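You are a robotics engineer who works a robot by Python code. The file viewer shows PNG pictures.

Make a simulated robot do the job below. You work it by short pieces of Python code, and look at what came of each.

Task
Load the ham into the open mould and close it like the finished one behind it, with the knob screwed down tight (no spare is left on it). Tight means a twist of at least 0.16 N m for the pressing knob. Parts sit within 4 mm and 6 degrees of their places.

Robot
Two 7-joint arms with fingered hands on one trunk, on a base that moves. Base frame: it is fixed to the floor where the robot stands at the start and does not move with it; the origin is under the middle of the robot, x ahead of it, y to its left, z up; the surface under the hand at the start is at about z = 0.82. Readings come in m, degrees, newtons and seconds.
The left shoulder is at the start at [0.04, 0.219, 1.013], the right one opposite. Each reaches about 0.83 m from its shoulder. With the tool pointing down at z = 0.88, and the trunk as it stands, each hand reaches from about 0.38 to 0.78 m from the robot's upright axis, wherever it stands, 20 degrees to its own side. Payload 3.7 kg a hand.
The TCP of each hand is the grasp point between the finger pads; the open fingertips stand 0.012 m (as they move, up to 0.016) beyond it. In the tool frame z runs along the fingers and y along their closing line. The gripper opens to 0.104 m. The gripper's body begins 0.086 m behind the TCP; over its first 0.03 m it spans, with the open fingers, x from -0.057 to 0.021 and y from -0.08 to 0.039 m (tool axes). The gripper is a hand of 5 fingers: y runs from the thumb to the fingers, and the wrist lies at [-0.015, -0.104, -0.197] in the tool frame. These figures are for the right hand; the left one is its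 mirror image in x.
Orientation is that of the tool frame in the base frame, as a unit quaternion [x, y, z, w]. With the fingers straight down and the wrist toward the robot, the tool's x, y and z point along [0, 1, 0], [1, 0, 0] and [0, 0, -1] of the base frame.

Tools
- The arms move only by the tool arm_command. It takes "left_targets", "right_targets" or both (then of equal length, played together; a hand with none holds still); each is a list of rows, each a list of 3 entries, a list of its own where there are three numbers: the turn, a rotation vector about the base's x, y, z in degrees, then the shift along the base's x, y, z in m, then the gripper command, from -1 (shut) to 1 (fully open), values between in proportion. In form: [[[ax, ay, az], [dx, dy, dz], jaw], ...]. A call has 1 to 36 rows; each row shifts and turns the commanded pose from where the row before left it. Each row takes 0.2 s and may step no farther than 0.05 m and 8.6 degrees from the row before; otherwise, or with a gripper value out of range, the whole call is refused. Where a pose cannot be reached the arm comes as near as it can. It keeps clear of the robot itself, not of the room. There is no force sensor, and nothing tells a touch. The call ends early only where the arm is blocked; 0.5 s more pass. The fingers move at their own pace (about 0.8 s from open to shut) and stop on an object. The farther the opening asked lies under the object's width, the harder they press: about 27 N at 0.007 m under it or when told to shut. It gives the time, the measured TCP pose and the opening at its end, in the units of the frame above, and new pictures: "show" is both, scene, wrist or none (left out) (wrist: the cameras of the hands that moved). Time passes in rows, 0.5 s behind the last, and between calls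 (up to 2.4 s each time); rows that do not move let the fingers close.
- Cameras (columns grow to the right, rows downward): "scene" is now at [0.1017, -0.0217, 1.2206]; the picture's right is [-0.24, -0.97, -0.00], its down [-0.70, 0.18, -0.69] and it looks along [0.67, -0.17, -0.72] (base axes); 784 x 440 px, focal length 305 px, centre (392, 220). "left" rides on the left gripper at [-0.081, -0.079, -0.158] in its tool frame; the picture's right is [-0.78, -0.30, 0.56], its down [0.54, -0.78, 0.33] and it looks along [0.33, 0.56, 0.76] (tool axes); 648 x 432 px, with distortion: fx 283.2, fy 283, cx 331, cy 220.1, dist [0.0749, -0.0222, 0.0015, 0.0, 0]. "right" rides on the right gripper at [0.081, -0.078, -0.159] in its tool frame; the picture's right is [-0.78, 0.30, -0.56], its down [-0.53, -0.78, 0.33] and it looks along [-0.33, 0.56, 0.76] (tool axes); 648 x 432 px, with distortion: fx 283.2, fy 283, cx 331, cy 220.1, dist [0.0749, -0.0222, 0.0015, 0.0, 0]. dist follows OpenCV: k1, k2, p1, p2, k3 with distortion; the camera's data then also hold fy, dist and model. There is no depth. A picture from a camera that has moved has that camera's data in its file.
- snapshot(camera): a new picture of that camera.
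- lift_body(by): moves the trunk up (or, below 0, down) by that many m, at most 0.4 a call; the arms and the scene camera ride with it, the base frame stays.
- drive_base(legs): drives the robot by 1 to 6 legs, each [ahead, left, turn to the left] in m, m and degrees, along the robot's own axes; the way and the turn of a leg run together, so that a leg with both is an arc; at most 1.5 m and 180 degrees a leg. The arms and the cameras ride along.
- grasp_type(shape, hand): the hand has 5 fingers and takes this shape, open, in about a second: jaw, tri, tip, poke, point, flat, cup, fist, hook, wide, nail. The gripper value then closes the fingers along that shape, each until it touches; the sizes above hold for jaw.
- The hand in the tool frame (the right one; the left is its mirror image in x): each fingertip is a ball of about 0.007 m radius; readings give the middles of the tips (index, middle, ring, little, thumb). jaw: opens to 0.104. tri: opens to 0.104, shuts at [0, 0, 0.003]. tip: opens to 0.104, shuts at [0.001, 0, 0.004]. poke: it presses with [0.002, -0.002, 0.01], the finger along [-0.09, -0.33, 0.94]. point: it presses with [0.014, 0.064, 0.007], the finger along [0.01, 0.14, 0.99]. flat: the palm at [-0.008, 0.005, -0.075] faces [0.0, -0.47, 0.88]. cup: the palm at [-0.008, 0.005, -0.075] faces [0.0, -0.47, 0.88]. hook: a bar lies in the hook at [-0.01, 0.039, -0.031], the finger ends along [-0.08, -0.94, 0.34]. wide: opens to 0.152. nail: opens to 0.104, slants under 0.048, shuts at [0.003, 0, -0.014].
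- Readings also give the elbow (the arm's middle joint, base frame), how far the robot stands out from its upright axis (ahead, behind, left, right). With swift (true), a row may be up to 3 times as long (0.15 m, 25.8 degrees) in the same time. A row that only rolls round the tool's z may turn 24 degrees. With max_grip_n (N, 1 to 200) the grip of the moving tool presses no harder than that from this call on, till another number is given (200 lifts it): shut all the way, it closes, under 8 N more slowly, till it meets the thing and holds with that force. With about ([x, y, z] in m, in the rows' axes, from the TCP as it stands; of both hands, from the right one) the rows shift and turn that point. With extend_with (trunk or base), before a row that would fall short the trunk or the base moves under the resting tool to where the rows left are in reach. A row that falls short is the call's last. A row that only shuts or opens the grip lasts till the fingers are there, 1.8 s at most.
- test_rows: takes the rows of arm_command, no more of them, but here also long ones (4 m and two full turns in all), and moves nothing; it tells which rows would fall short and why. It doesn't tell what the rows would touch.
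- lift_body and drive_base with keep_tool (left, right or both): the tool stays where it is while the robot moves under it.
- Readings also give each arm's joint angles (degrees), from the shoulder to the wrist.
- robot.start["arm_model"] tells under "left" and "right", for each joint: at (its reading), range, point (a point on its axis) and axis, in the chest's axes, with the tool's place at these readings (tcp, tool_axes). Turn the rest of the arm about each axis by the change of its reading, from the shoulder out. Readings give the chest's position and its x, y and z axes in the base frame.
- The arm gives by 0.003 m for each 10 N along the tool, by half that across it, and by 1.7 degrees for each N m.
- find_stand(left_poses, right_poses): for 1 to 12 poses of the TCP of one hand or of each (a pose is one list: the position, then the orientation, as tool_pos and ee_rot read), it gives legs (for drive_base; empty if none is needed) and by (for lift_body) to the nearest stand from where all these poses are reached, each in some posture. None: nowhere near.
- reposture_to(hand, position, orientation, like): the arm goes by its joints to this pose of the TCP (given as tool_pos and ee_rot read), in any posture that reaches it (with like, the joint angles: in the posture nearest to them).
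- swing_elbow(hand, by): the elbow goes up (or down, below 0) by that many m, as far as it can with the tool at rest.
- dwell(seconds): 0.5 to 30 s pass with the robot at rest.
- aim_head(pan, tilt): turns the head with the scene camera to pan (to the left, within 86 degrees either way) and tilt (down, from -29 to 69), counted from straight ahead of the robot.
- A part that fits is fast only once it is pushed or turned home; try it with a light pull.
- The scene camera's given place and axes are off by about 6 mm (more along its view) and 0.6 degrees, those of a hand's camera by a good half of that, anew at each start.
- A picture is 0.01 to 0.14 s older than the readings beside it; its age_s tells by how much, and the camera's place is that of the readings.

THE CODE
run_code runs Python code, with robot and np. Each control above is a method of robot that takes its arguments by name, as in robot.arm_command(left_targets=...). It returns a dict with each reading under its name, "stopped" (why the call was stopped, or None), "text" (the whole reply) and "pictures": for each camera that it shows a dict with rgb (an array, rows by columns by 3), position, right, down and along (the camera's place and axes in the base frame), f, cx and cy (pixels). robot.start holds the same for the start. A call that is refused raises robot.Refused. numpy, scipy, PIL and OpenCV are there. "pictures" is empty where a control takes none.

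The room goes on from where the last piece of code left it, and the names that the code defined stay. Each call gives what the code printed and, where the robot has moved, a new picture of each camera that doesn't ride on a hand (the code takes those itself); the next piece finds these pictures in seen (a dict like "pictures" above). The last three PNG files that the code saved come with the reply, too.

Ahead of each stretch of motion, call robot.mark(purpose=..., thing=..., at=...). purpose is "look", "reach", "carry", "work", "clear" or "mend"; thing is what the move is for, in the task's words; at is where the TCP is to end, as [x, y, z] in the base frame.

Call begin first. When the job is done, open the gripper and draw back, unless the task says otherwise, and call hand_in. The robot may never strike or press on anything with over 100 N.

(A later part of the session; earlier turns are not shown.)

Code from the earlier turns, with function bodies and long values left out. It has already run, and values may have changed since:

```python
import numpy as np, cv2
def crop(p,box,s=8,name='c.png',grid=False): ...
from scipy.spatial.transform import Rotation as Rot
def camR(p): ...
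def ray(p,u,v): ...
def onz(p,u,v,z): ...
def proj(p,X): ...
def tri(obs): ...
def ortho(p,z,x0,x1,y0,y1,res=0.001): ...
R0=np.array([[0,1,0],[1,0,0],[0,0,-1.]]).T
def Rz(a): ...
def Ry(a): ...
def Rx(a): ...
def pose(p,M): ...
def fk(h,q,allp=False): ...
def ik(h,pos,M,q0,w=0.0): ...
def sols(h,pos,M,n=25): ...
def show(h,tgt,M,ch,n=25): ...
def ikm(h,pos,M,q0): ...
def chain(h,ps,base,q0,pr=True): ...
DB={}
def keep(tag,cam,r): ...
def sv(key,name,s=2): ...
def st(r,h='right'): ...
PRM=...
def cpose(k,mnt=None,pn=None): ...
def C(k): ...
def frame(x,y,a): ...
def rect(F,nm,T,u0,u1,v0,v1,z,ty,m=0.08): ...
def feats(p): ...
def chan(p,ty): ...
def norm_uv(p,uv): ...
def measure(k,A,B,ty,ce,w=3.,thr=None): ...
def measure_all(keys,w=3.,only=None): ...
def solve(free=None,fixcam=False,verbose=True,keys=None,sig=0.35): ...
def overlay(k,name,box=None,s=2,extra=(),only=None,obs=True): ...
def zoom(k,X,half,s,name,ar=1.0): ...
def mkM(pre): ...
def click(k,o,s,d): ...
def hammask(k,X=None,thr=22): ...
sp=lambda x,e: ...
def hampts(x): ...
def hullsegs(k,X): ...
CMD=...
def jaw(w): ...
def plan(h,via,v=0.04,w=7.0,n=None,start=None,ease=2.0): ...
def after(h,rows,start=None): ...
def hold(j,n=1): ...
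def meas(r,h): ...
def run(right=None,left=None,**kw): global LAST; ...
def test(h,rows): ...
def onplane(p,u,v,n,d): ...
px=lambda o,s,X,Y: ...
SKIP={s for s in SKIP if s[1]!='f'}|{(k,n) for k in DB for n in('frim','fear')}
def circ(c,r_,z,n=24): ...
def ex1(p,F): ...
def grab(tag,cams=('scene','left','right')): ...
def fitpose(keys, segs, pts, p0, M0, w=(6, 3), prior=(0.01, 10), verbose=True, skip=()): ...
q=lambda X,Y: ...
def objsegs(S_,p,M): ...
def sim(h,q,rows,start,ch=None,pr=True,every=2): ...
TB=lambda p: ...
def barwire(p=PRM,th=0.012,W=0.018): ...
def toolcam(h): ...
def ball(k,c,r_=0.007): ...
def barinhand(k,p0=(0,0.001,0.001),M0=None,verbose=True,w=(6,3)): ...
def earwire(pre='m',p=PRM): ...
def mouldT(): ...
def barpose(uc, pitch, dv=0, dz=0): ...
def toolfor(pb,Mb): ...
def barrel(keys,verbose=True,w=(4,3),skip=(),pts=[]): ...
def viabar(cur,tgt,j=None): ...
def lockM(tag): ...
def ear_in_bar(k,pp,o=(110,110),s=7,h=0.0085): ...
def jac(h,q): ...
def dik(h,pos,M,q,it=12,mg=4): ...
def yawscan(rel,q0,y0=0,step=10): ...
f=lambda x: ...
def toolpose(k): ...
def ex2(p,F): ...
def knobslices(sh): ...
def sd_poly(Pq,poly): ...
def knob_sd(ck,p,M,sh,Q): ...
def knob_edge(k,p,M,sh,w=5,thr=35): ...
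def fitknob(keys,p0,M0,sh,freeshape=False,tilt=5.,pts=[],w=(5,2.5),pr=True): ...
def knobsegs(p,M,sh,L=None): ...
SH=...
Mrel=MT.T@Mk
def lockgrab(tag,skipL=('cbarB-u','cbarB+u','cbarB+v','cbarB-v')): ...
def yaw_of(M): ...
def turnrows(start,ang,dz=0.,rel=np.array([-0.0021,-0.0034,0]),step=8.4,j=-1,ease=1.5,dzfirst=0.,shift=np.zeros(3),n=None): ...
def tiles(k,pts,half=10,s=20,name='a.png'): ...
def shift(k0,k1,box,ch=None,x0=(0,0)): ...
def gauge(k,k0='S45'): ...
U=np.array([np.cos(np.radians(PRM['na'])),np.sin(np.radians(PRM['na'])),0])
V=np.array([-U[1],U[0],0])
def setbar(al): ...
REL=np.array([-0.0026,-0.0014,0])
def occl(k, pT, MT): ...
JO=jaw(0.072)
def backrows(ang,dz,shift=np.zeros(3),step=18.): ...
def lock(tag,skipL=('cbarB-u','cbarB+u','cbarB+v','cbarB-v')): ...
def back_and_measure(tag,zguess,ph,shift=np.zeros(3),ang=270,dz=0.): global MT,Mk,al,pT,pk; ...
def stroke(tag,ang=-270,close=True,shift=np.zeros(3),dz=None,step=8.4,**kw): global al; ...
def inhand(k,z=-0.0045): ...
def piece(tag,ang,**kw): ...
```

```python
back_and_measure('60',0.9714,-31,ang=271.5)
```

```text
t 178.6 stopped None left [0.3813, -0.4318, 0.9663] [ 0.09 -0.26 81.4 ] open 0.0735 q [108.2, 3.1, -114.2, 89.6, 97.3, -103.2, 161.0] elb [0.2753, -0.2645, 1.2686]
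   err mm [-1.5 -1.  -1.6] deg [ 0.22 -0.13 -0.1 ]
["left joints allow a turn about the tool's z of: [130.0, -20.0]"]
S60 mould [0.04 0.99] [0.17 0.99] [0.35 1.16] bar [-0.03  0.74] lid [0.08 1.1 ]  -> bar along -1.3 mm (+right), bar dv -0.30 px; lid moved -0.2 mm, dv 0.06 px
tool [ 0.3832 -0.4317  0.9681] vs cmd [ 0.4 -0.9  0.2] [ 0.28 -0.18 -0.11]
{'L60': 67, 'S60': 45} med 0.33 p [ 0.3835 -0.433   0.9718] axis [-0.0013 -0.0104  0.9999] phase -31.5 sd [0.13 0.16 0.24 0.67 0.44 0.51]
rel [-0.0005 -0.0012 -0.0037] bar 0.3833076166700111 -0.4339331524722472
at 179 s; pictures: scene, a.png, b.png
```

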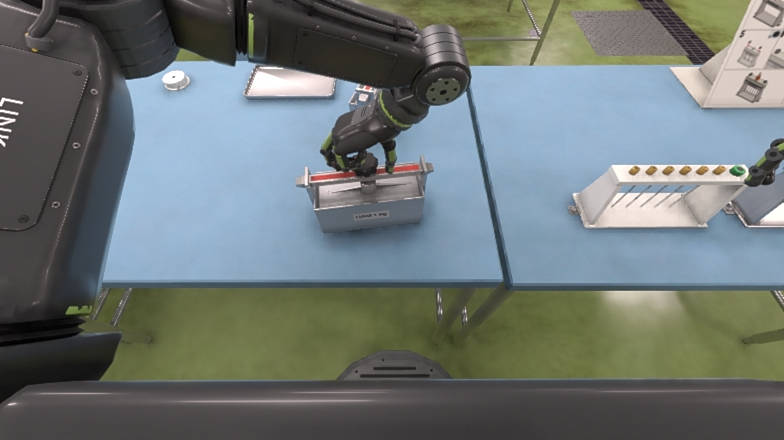

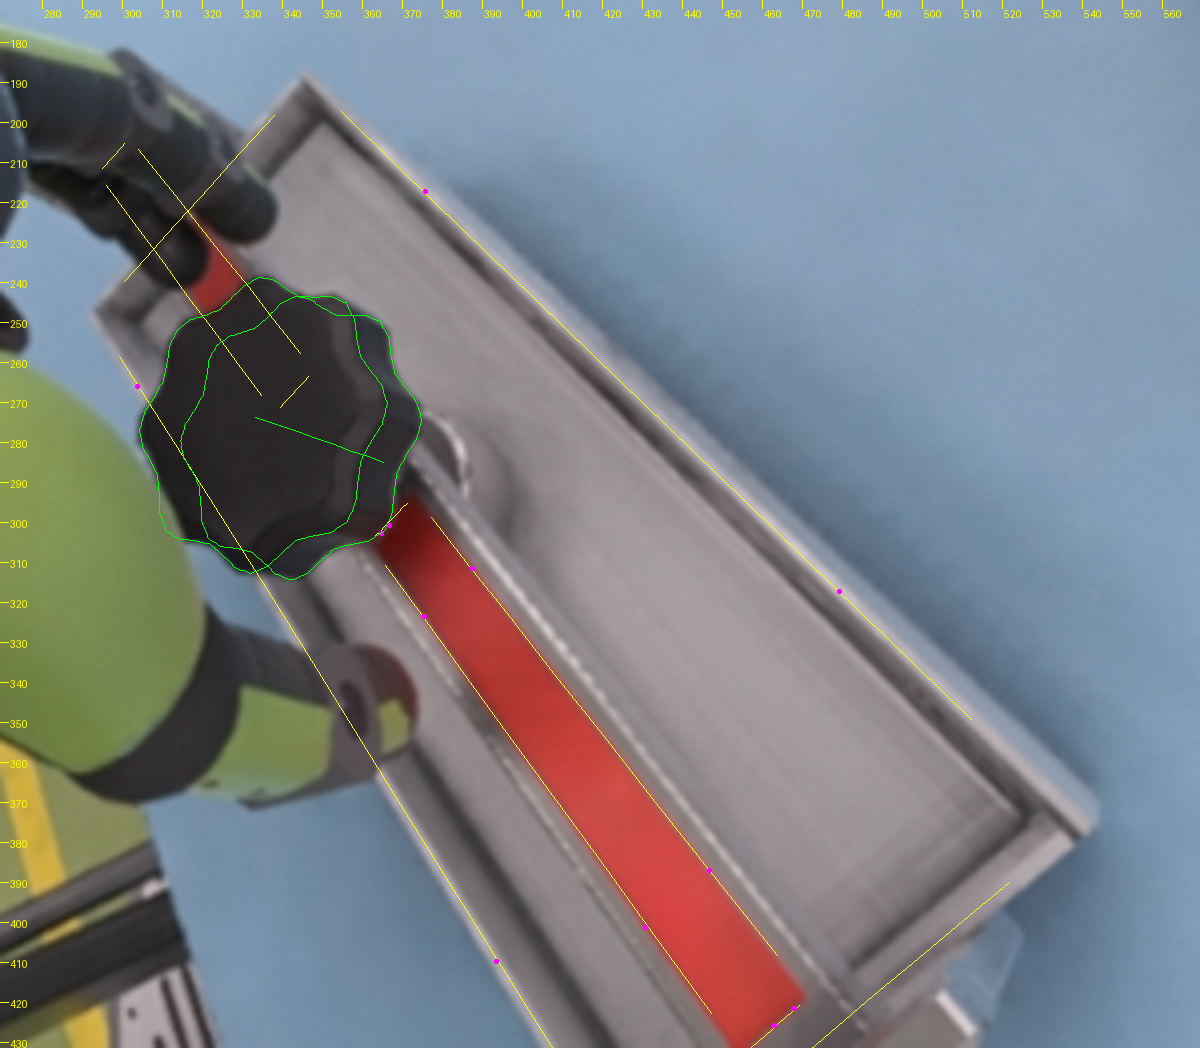

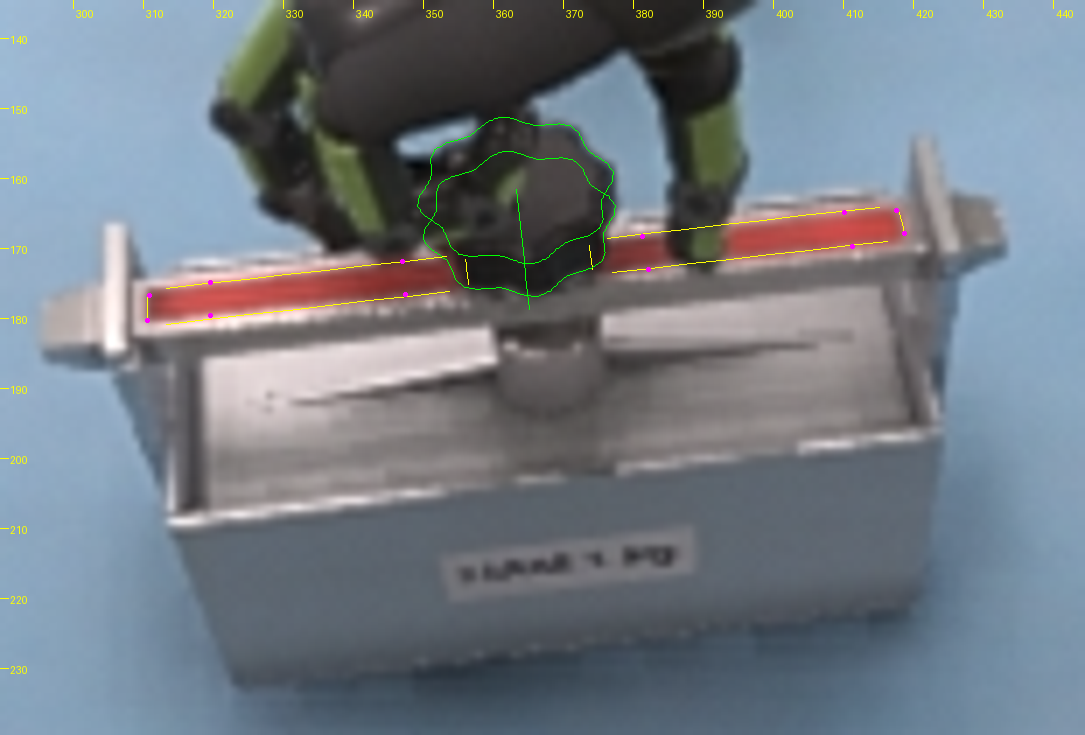

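```python
p0,M0,j0=CMD['left']; d=np.array([-0.001,-0.0003,0])
st_=(p0+d,M0,-1)
rows=[[[0,0,0],d.tolist(),jaw(0.062)],[[0,0,0],[0,0,0],-1]]+turnrows(st_,-60,dz=-0.0003,rel=REL)
robot.mark(purpose='work',thing='pressing knob',at=[float(x) for x in after('left',rows)[0]])
r=run(left=rows); grab('61',('scene','left')); print(r['left_fingertips']); al=gauge('S61'); setbar(al)
p_,M_=inhand('L61')
overlay('L61','a.png',(240,130,560,432),3,only=['cbar','nrim'],extra=knobsegs(p_,M_,SH,0.0465))
crop(DB['S61'],(290,135,445,240),6,'b.png',True)
```

```text
t 182.6 stopped None left [0.3829, -0.4323, 0.9659] [ 0.08 -0.08 21.19] open 0.0413 q [114.0, 17.0, -117.1, 115.6, 69.2, -80.4, 122.2] elb [0.2562, -0.1902, 1.291]
   err mm [-1.7 -2.4 -1.7] deg [ 0.09 -0.06 -0.31]
["left joints allow a turn about the tool's z of: [70.0, -80.0]"]
[[-0.0074, 0.0289, 0.0041], [0.0089, 0.0263, 0.0025], [0.0253, -0.0049, -0.0649], [0.0361, -0.0043, -0.07], [0.0009, -0.0284, 0.0031]]
S61 mould [0.4  0.42] [0.08 0.34] [0.51 0.26] bar [ 0.01 -0.24] lid [-0.03  0.3 ]  -> bar along -1.5 mm (+right), bar dv -0.58 px; lid moved -0.7 mm, dv -0.04 px
L61 rel [-1.8 -0.2 -3.8] lag 5.7 48
at 183 s; pictures: scene, a.png, b.png
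```

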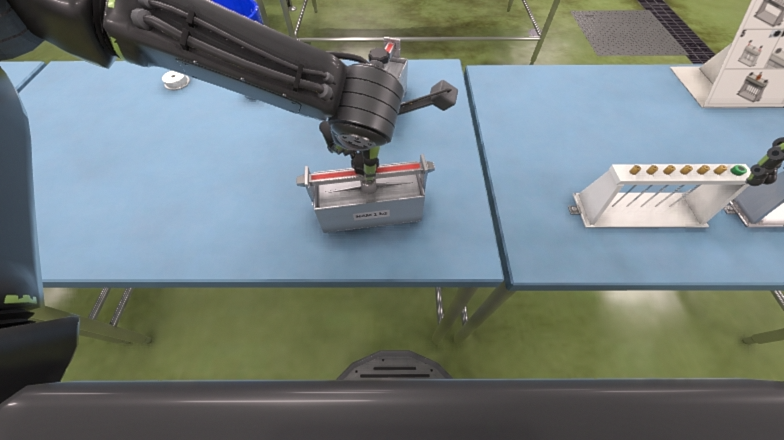

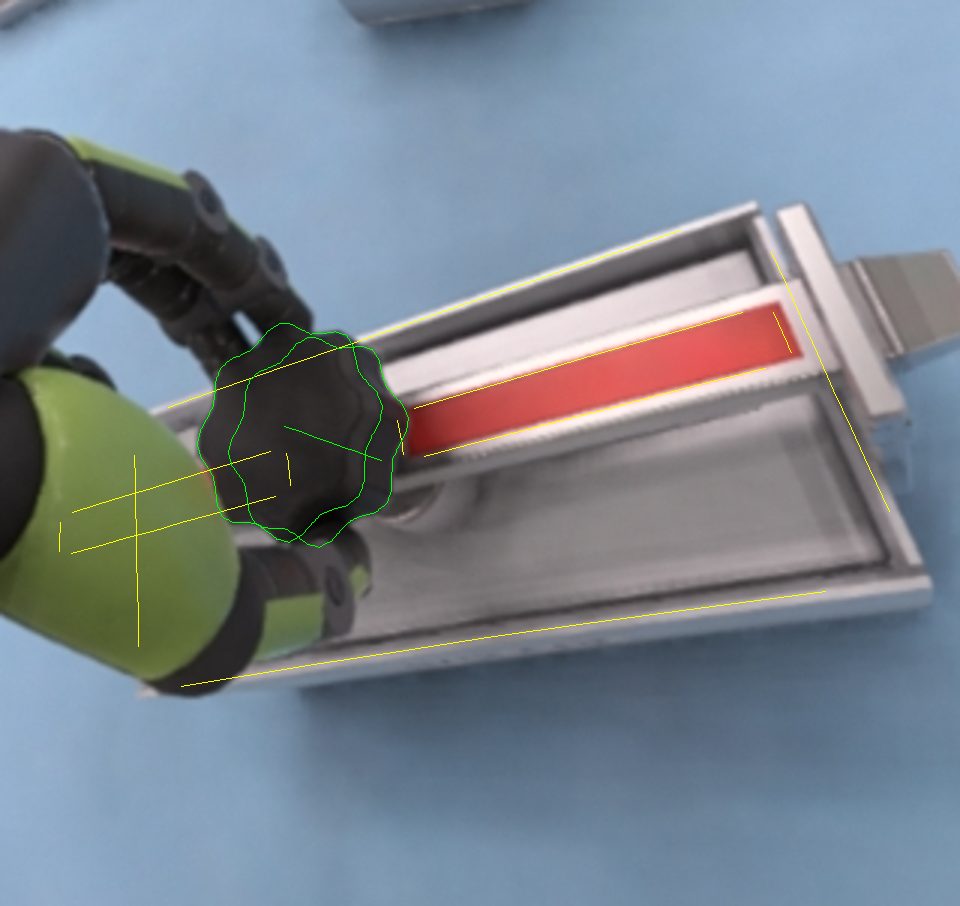

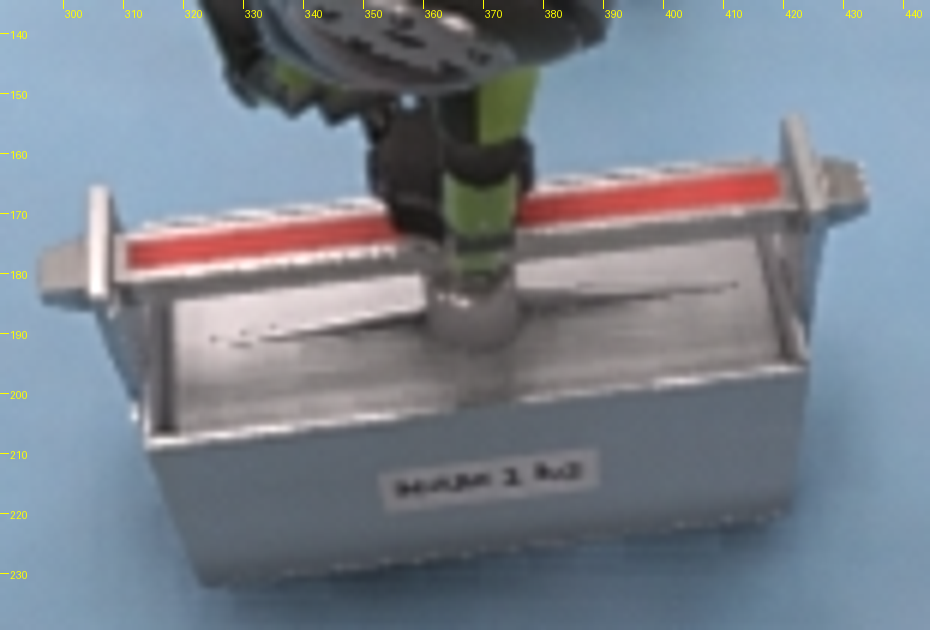

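```python
r=piece('62',-25,dz=-0.0001,step=6,shift=U*0.0008)
```

```text
t 184.2 stopped None left [0.3837, -0.432, 0.9656] [ 0.32  0.16 -3.89] open 0.0397 q [114.7, 25.2, -118.9, 120.1, 60.8, -65.5, 100.7] elb [0.2446, -0.1456, 1.2881]
   err mm [-2.2 -0.9 -1.9] deg [ 0.33  0.15 -0.39]
["left joints allow a turn about the tool's z of: [50.0, -130.0]"]
[[-0.0074, 0.0289, 0.0041], [0.0089, 0.0261, 0.0031], [0.0253, -0.0049, -0.0649], [0.0361, -0.0043, -0.07], [-0.0016, -0.0284, 0.0034]]
S62 mould [0.6  0.56] [0.23 0.44] [0.35 0.54] bar [ 1.86 -0.19] lid [0.24 0.69]  -> bar along 1.8 mm (+right), bar dv -0.70 px; lid moved -0.3 mm, dv 0.17 px
L62 rel [-2.5 -0.6 -3.1] lag 7.8 51
at 184 s; pictures: scene, a.png, b.png
```

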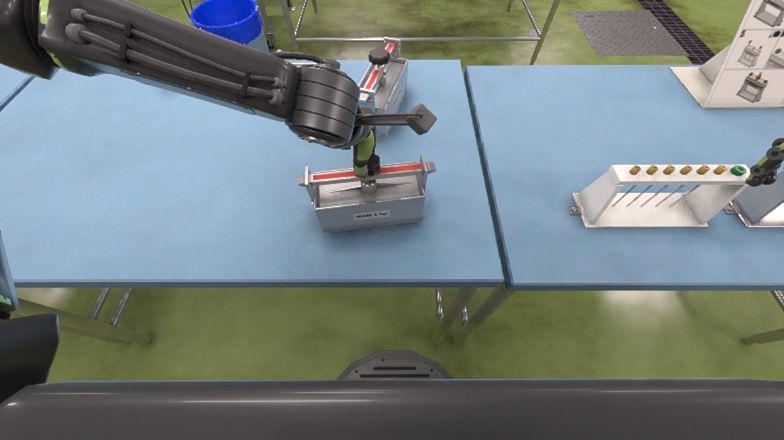

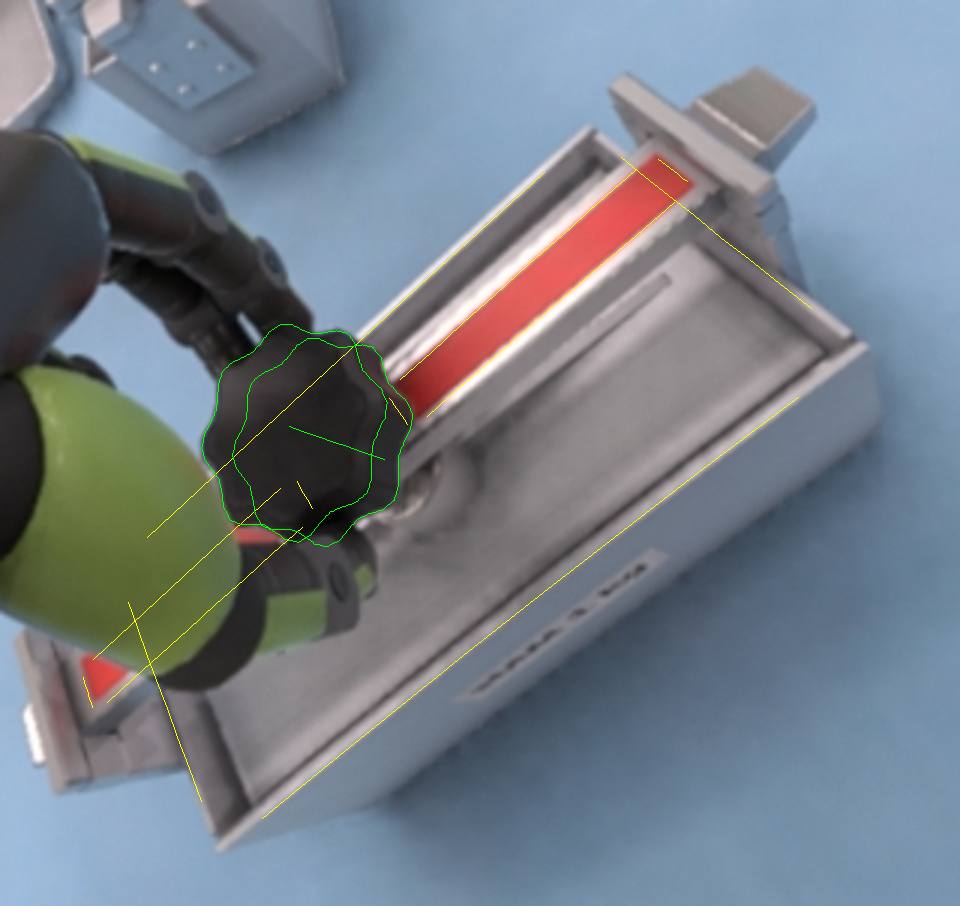

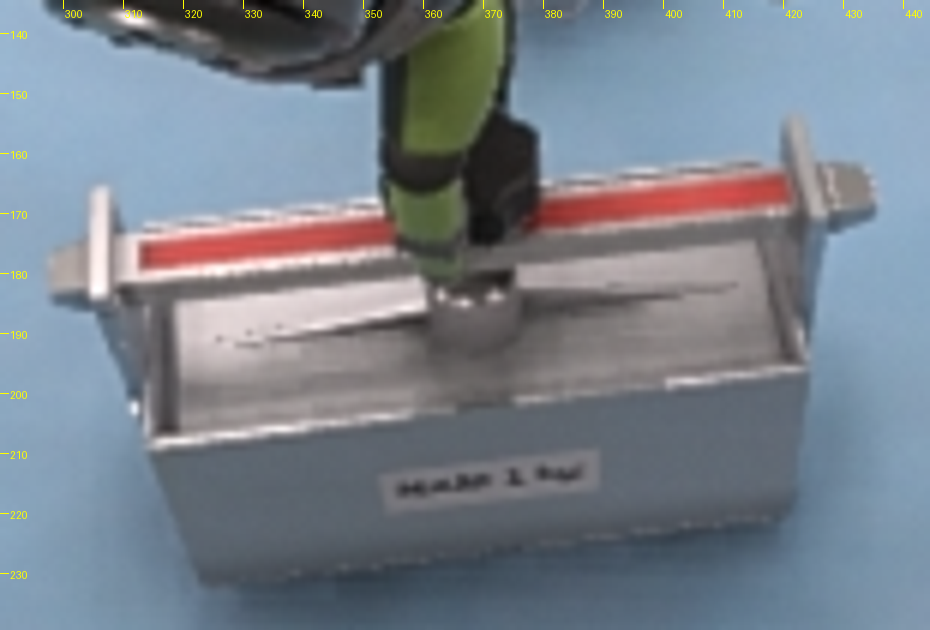

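```python
REL=np.array([-0.0030,0.0011,0])
r=piece('63',-41,dz=-0.0002,step=7,shift=-U*0.0014)
```

```text
t 186.1 stopped None left [0.3902, -0.4305, 0.9682] [  0.08  -0.42 -44.57] open 0.0355 q [117.6, 34.1, -125.6, 115.5, 73.6, -33.2, 47.4] elb [0.216, -0.1006, 1.2905]
   err mm [ 2.3 -0.6  0.9] deg [-0.08 -0.41 -0.07]
["left joints allow a turn about the tool's z of: [0.0, -170.0]"]
[[-0.0074, 0.0289, 0.0041], [0.0083, 0.021, 0.0032], [0.0253, -0.0049, -0.0649], [0.0361, -0.0043, -0.07], [0.0042, -0.0229, 0.0015]]
S63 mould [0.9  0.91] [0.54 1.09] [0.83 1.03] bar [3.98 0.36] lid [0.96 0.57]  -> bar along 5.0 mm (+right), bar dv -0.65 px; lid moved 0.4 mm, dv -0.45 px
L63 rel [ -5.   -8.8 -12.4] lag 7.6 10
at 186 s; pictures: scene, a.png, b.png
```

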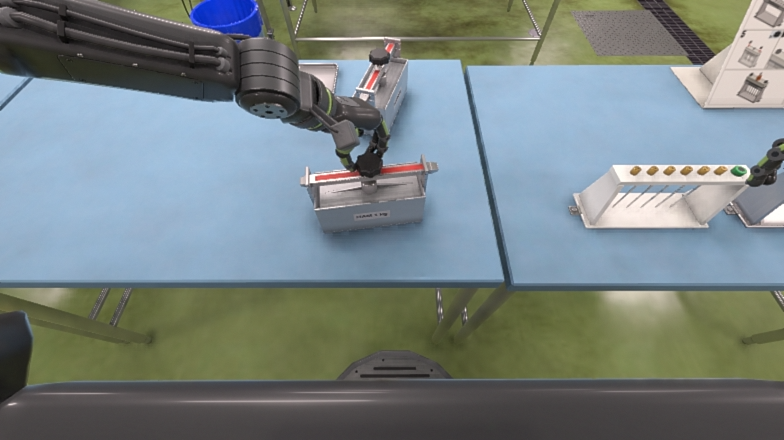

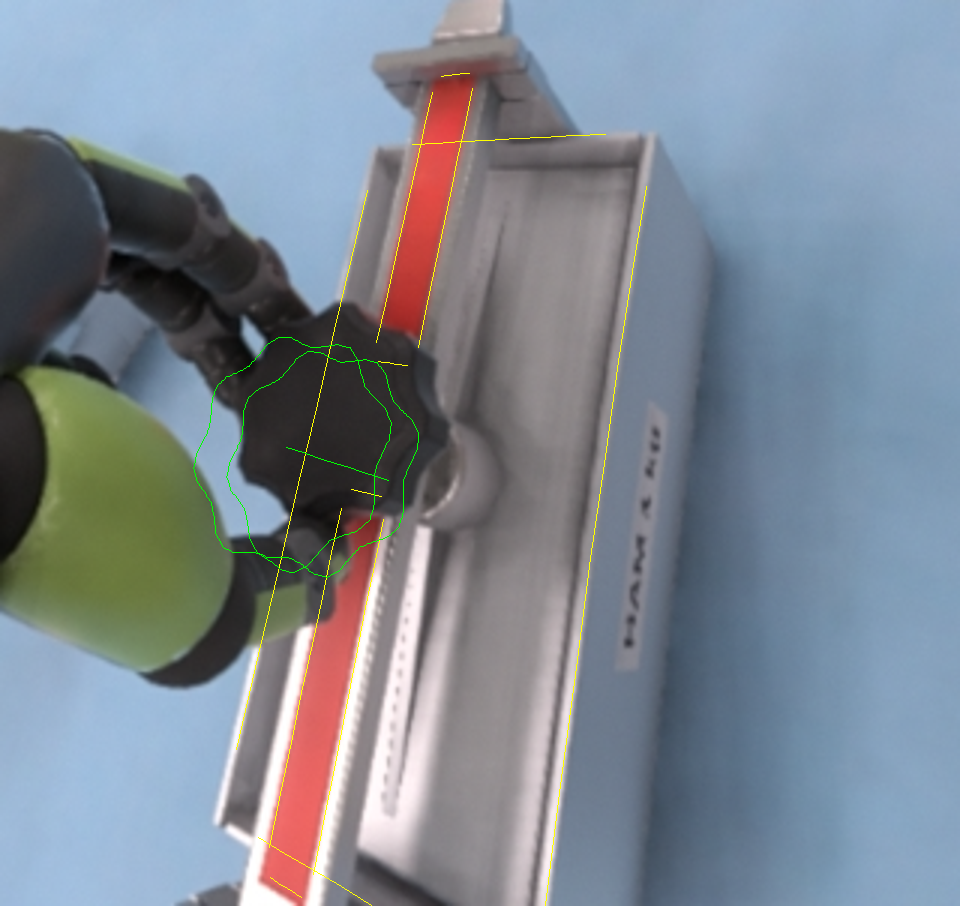

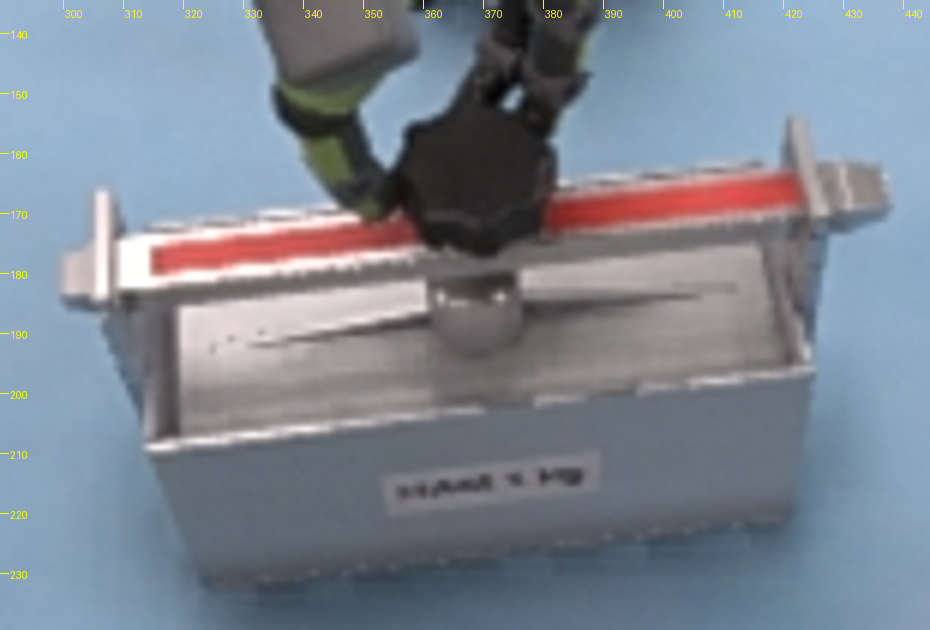

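```python
overlay('L63','a.png',(290,130,490,432),4,only=['cbar','nrim'])
tiles('L63',[(366,181),(458,176),(314,403)],name='b.png')
```

```text
origin 356 171
origin 448 166
origin 304 393
at 186 s; pictures: a.png, b.png
```

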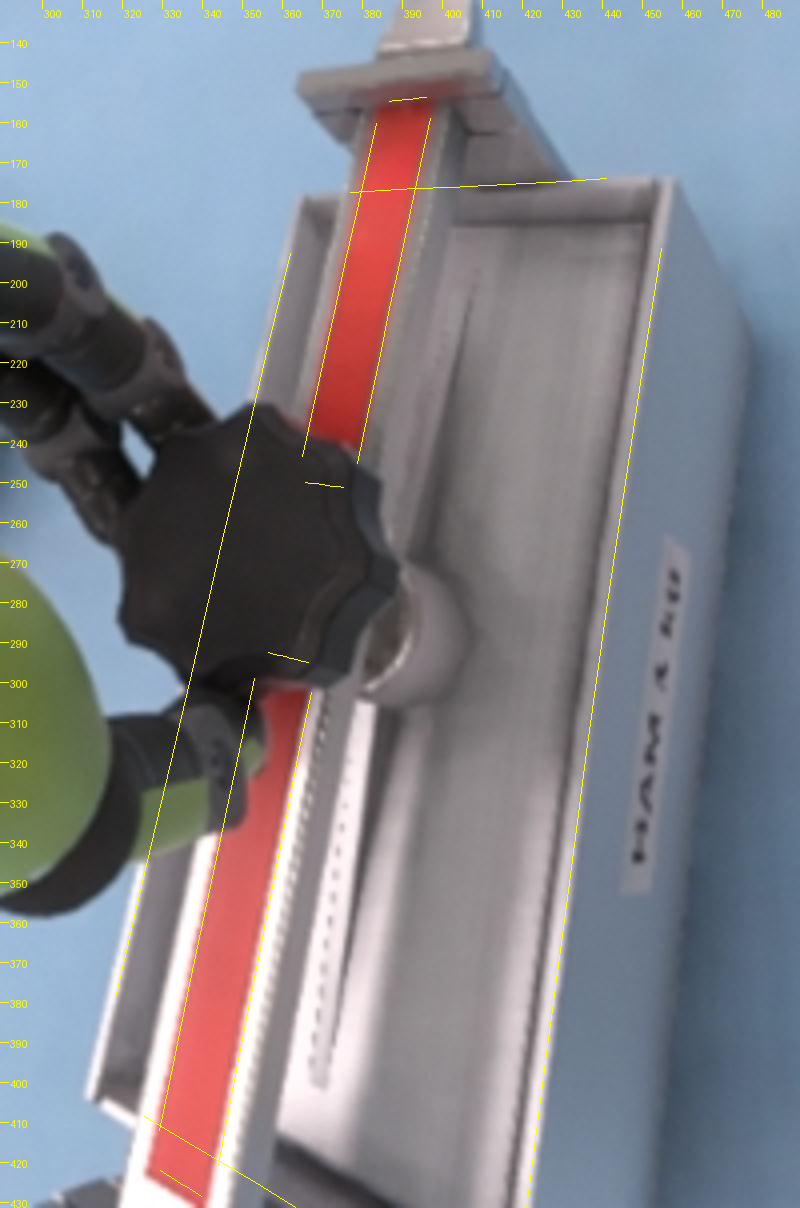

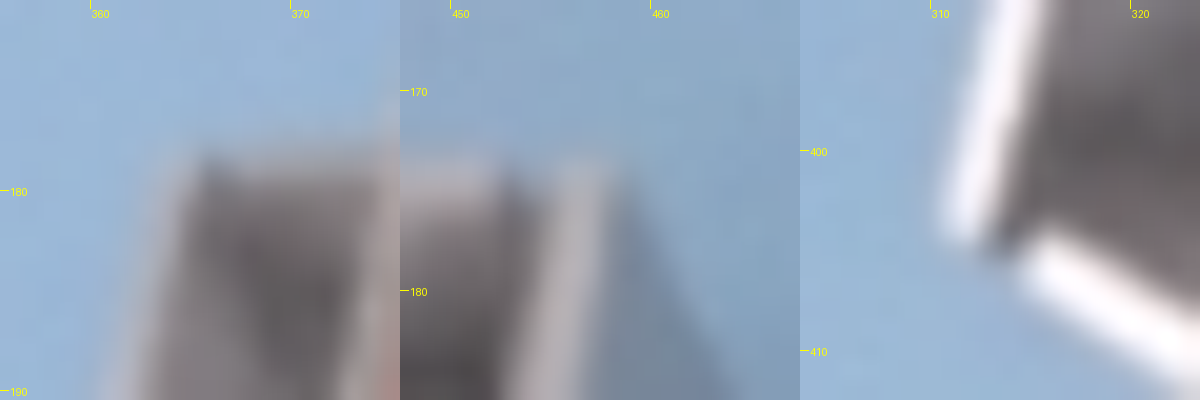

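```python
click('L63',(356,171),20,{'nr++':(172,152)}); click('L63',(448,166),20,{'nr+-':(212,160)}); click('L63',(304,393),20,{'nr-+':(138,236)})
for e in ('cbarA+u','cbarA-u','cbarB+u','nrim+u','nrim-u'): SKIP.add(('L63',e))
for e in ['nrim+u','nrim-u','nrim+v']: SKIP.add(('S63',e))
for w in (3,2.):
    measure_all(['L63','S63'],w,only=['nrim','cbar']); solve(free=['cx','cy','ca','cz'],fixcam=True,keys=['L63','S63'],verbose=False)
print({k:round(PRM[k],4) for k in('cx','cy','ca','cz','nx','ny','na')})
d=np.array([PRM['cx']-PRM['nx'],PRM['cy']-PRM['ny'],0]); print('bar along %.1f across %.1f'%(d@U*1e3,d@V*1e3))
pT,MT=toolpose('L63'); print('tool',pT,'vs cmd',np.round((pT-CMD['left'][0])*1000,1),np.round(Rot.from_matrix(MT@CMD['left'][1].T).as_rotvec(degrees=True),2))
for ph in (-180,-165,-150):
    pk,Mk,sh,Qs=fitknob(['L63','S63'],np.array([PRM['cx'],PRM['cy'],0.971]),Rz(ph),SH,w=(4,2.5,2),tilt=0.7)
Mr=Mrel.T@MT.T@Mk; print('rel',MT.T@(pk-pT),'lag',np.degrees(np.arctan2(Mr[1,0],Mr[0,0])))
overlay('L63','a.png',(290,130,490,432),4,only=['cbar','nrim'],extra=knobsegs(pk,Mk,SH,0.0465))
overlay('S63','b.png',(290,135,445,240),7,extra=knobsegs(pk,Mk,SH,0.0465),only=['cbar','nrim'])
```

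```text
{'cx': np.float64(0.3829), 'cy': np.float64(-0.441), 'ca': np.float64(-82.0198), 'cz': np.float64(0.9448), 'nx': np.float64(0.3839), 'ny': np.float64(-0.4352), 'na': np.float64(-82.0482)}
bar along 5.6 across -1.7
tool [ 0.3918 -0.4324  0.9669] vs cmd [ 3.9 -2.5 -0.4] [-0.11 -0.59  0.04]
{'L63': 50, 'S63': 56} med 0.38 p [ 0.3826 -0.4403  0.9704] axis [-0.0206 -0.0076  0.9998] phase -170.4 sd [0.34 0.15 0.58 0.71 1.01 0.69]
{'L63': 50, 'S63': 56} med 0.38 p [ 0.3826 -0.4403  0.9704] axis [-0.0186 -0.0078  0.9998] phase -170.3 sd [0.34 0.15 0.57 0.78 0.99 0.72]
{'L63': 50, 'S63': 56} med 0.38 p [ 0.3826 -0.4403  0.9704] axis [-0.0185 -0.0064  0.9998] phase -170.3 sd [0.34 0.16 0.57 0.79 1.01 0.74]
rel [-0.012  -0.001  -0.0036] lag -11.802538813096614
at 186 s; pictures: a.png, b.png
```

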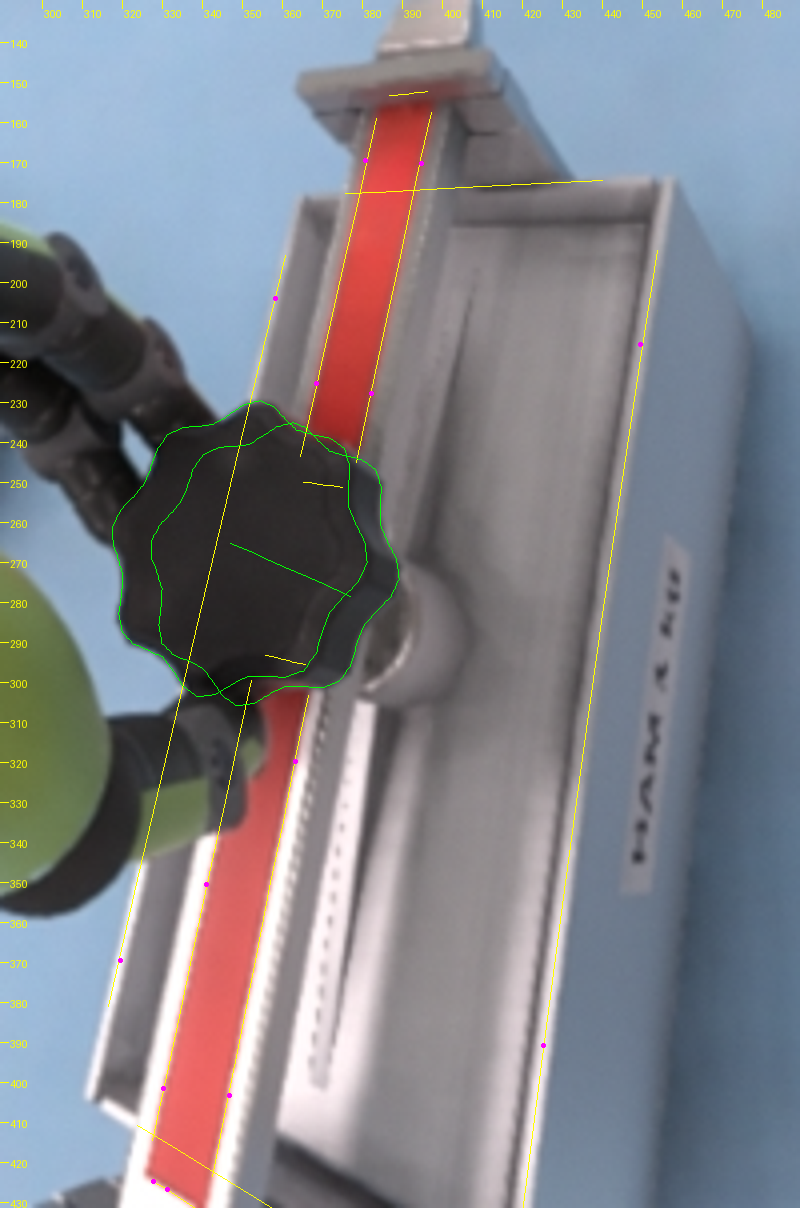

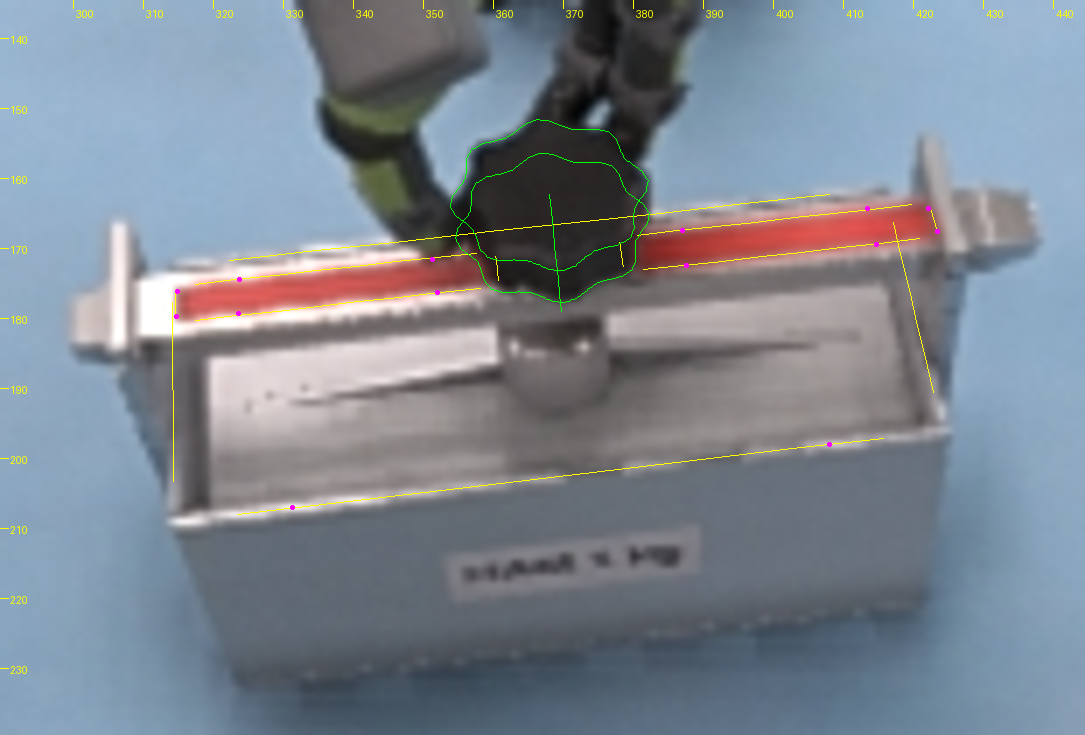

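```python
KN=pk.copy(); Mt=Rz(-57.5)@R0
tg=KN-Mt@np.array([-0.0021,-0.0030,-0.0045])-np.array([-0.0008,-0.0036,-0.0003]); print(tg,CMD['left'][0])
p0,M0,_=CMD['left']
rows=[[[0,0,0],[0,0,0],JO]]+plan('left',[(tg,Mt,JO)],v=0.005,w=6,start=(p0,M0,JO),ease=1)
print(len(rows))
robot.mark(purpose='mend',thing='pressing knob',at=[float(x) for x in tg])
r=run(left=rows,max_grip_n=200); grab('64',('scene','left')); print(r['left_fingertips']); al=gauge('S64')
def inhand2(k,K,phs=(-170,)):
    pT_,MT_=toolpose(k)
    p_,M_,_,Q_=fitknob([k],K,Rz(phs[0]),SH,w=(6,4,2.5,2),tilt=0.5,pr=False)
    Mr=Mrel.T@MT_.T@M_
    print(k,'rel',np.round(MT_.T@(p_-pT_)*1000,1),'lag %.1f'%((np.degrees(np.arctan2(Mr[1,0],Mr[0,0]))+15)%45-15),len(Q_[k]))
    return p_,M_
p_,M_=inhand2('L64',KN)
overlay('L64','a.png',(240,130,560,432),3,only=['cbar','nrim'],extra=knobsegs(p_,M_,SH,0.0465))
crop(DB['S64'],(290,135,445,240),6,'b.png',True)
```

```text
[ 0.3868 -0.4381  0.9662] [ 0.3879 -0.4299  0.9673]
5
t 189.1 stopped None left [0.3851, -0.4394, 0.9652] [ -0.17  -0.17 -57.95] open 0.0737 q [115.3, 34.3, -124.2, 111.5, 91.4, -29.1, 18.7] elb [0.2227, -0.1023, 1.2802]
   err mm [-1.7 -1.3 -1. ] deg [-0.22 -0.06 -0.45]
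["left joints allow a turn about the tool's z of: [0.0, 0.0]"]
[[-0.0078, 0.0429, 0.0042], [0.0089, 0.0418, 0.0035], [0.0253, -0.0074, -0.0558], [0.0369, -0.0079, -0.062], [-0.0002, -0.0444, 0.0028]]
S64 mould [0.56 0.66] [0.35 0.67] [0.23 0.45] bar [3.43 0.04] lid [0.62 0.45]  -> bar along 4.7 mm (+right), bar dv -0.55 px; lid moved 0.5 mm, dv -0.14 px
L64 rel [ 0.3 -1.8 -4.8] lag 1.2 61
at 189 s; pictures: scene, a.png, b.png
```

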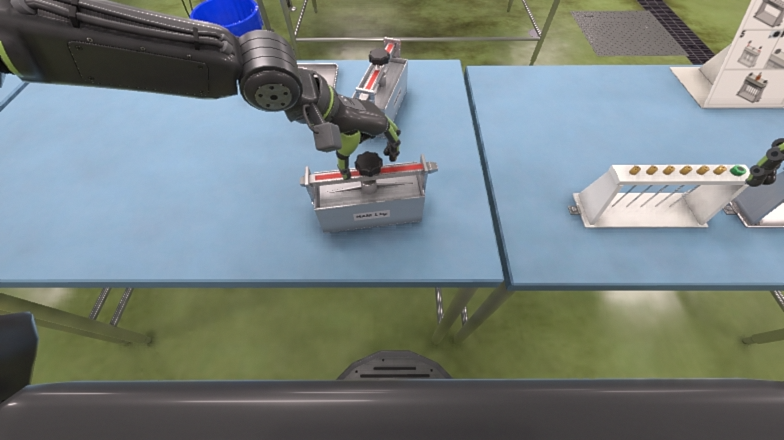

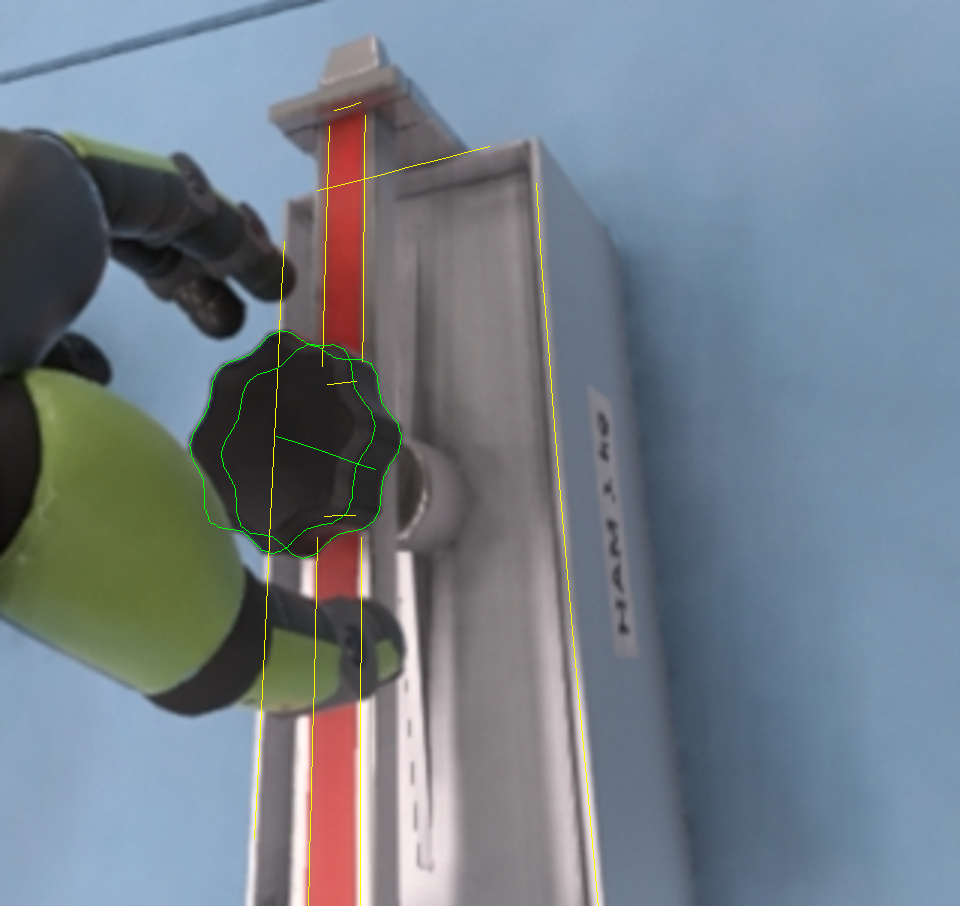

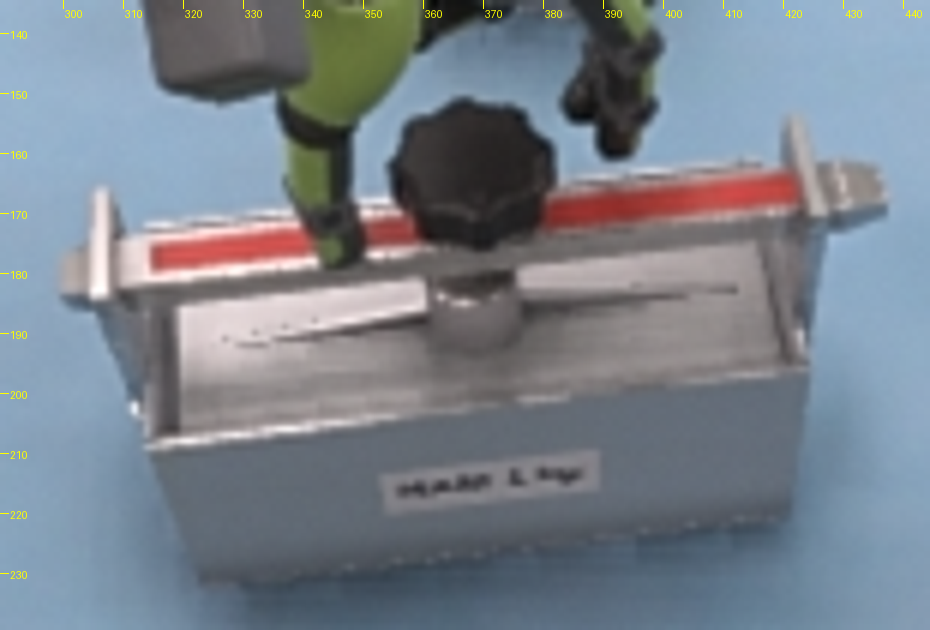

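```python
p0,M0,j0=CMD['left']; d=np.array([0.0012,-0.0004,0.0005])
rows=[[[0,0,0],d.tolist(),jaw(0.062)],[[0,0,0],[0,0,0],-1]]+plan('left',[(p0+d-U*0.0052,M0,-1)],v=0.002,start=(p0+d,M0,-1),ease=1)
robot.mark(purpose='mend',thing='bar and pressing knob',at=[float(x) for x in after('left',rows)[0]])
r=run(left=rows); grab('65',('scene','left')); print(r['left_fingertips']); al=gauge('S65'); setbar(al)
p_,M_=inhand('L65')
overlay('L65','a.png',(240,130,560,432),3,only=['cbar','nrim'],extra=knobsegs(p_,M_,SH,0.0465))
crop(DB['S65'],(290,135,445,240),6,'b.png',True)
```

```text
t 191.9 stopped None left [0.3851, -0.4351, 0.9672] [ -0.25  -0.25 -57.95] open 0.0332 q [115.2, 35.1, -124.1, 111.6, 91.9, -29.3, 17.5] elb [0.2197, -0.0949, 1.278]
   err mm [-2.2 -1.7  0.5] deg [-0.33 -0.1  -0.45]
["left joints allow a turn about the tool's z of: [0.0, 0.0]"]
[[-0.0102, 0.0244, 0.0043], [0.0105, 0.0235, 0.0043], [0.0239, -0.0059, -0.0649], [0.0364, -0.0053, -0.07], [-0.0009, -0.0292, 0.0032]]
S65 mould [0.51 0.7 ] [0.29 0.71] [0.18 0.63] bar [1.15 0.23] lid [0.56 0.4 ]  -> bar along 0.6 mm (+right), bar dv -0.45 px; lid moved 0.4 mm, dv -0.28 px
L65 rel [-1.  -3.2 -4.4] lag 1.4 37
at 192 s; pictures: scene, a.png, b.png
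```

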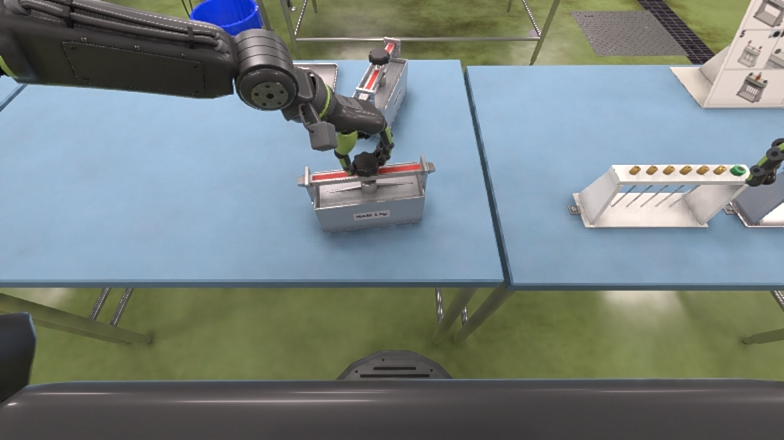

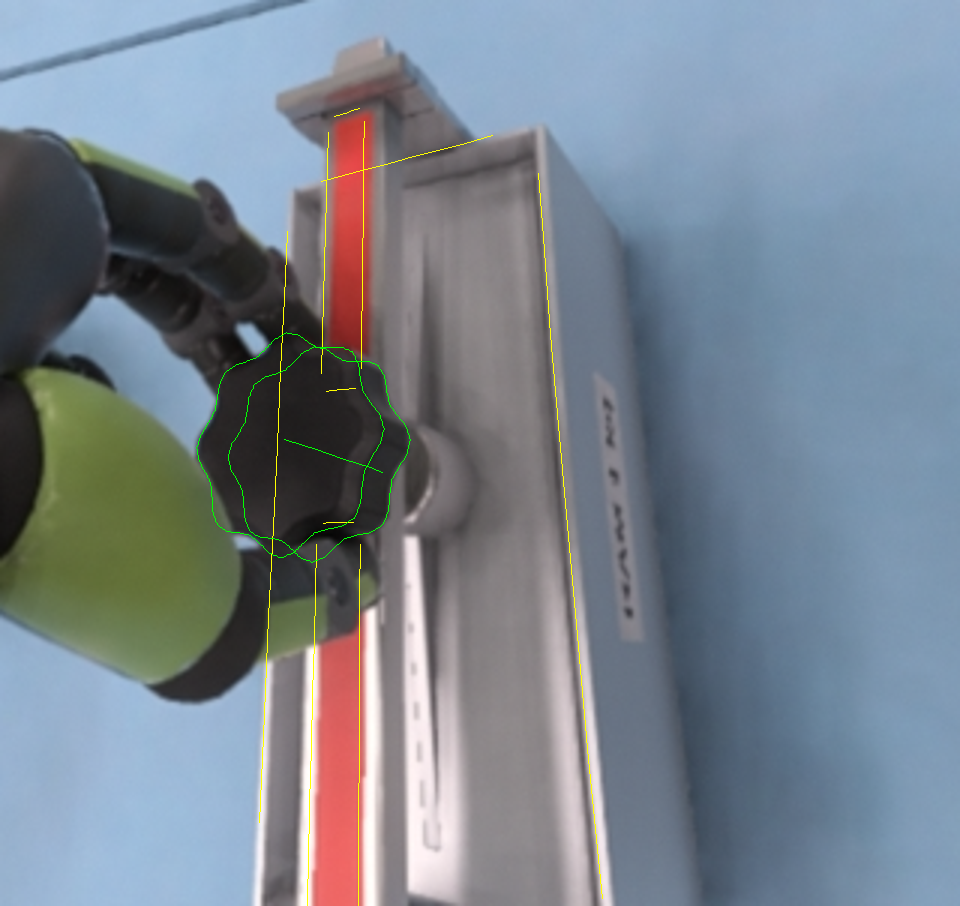

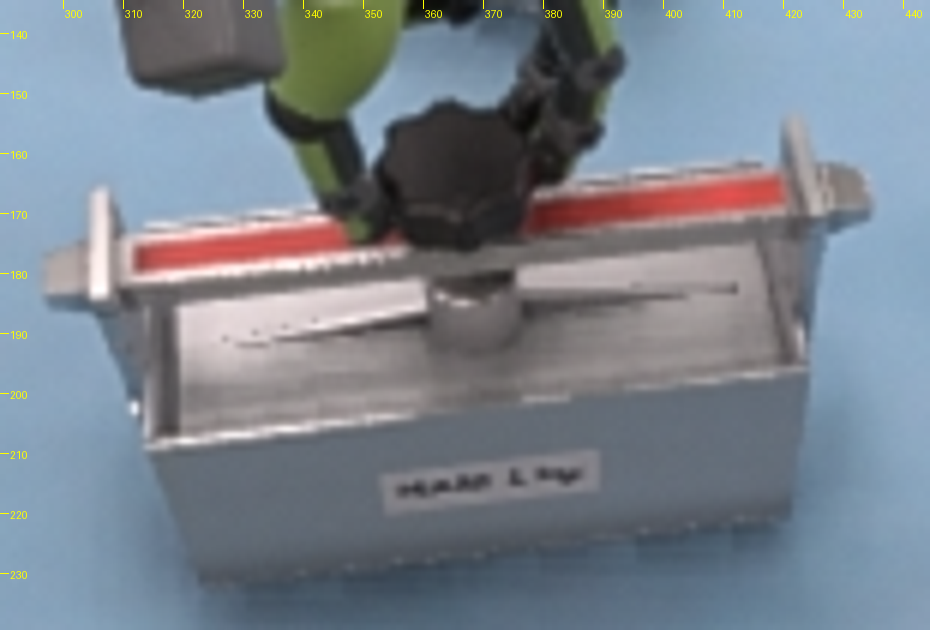

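```python
REL=np.array([-0.0018,-0.0015,0])
r=piece('66',-16,dz=0.,step=4)
```

```text
t 193.6 stopped None left [0.388, -0.4354, 0.9661] [ -0.09  -0.43 -73.09] open 0.0329 q [107.5, 37.5, -115.0, 105.2, 109.9, -36.5, -16.1] elb [0.2247, -0.0872, 1.2477]
   err mm [ 0.9 -1.4 -0.6] deg [-0.31 -0.28  0.41]
["left joints allow a turn about the tool's z of: [160.0, -10.0]"]
[[-0.0079, 0.0244, 0.0041], [0.0103, 0.0214, 0.0046], [0.0247, -0.0047, -0.066], [0.0373, -0.0049, -0.0709], [-0.007, -0.0296, 0.0023]]
S66 mould [0.75 0.8 ] [0.33 0.81] [0.5  0.83] bar [0.95 0.2 ] lid [0.85 0.61]  -> bar along -0.1 mm (+right), bar dv -0.62 px; lid moved 0.6 mm, dv -0.21 px
L66 rel [-4.4 -4.  -4.8] lag 15.4 27
at 194 s; pictures: scene, a.png, b.png
```

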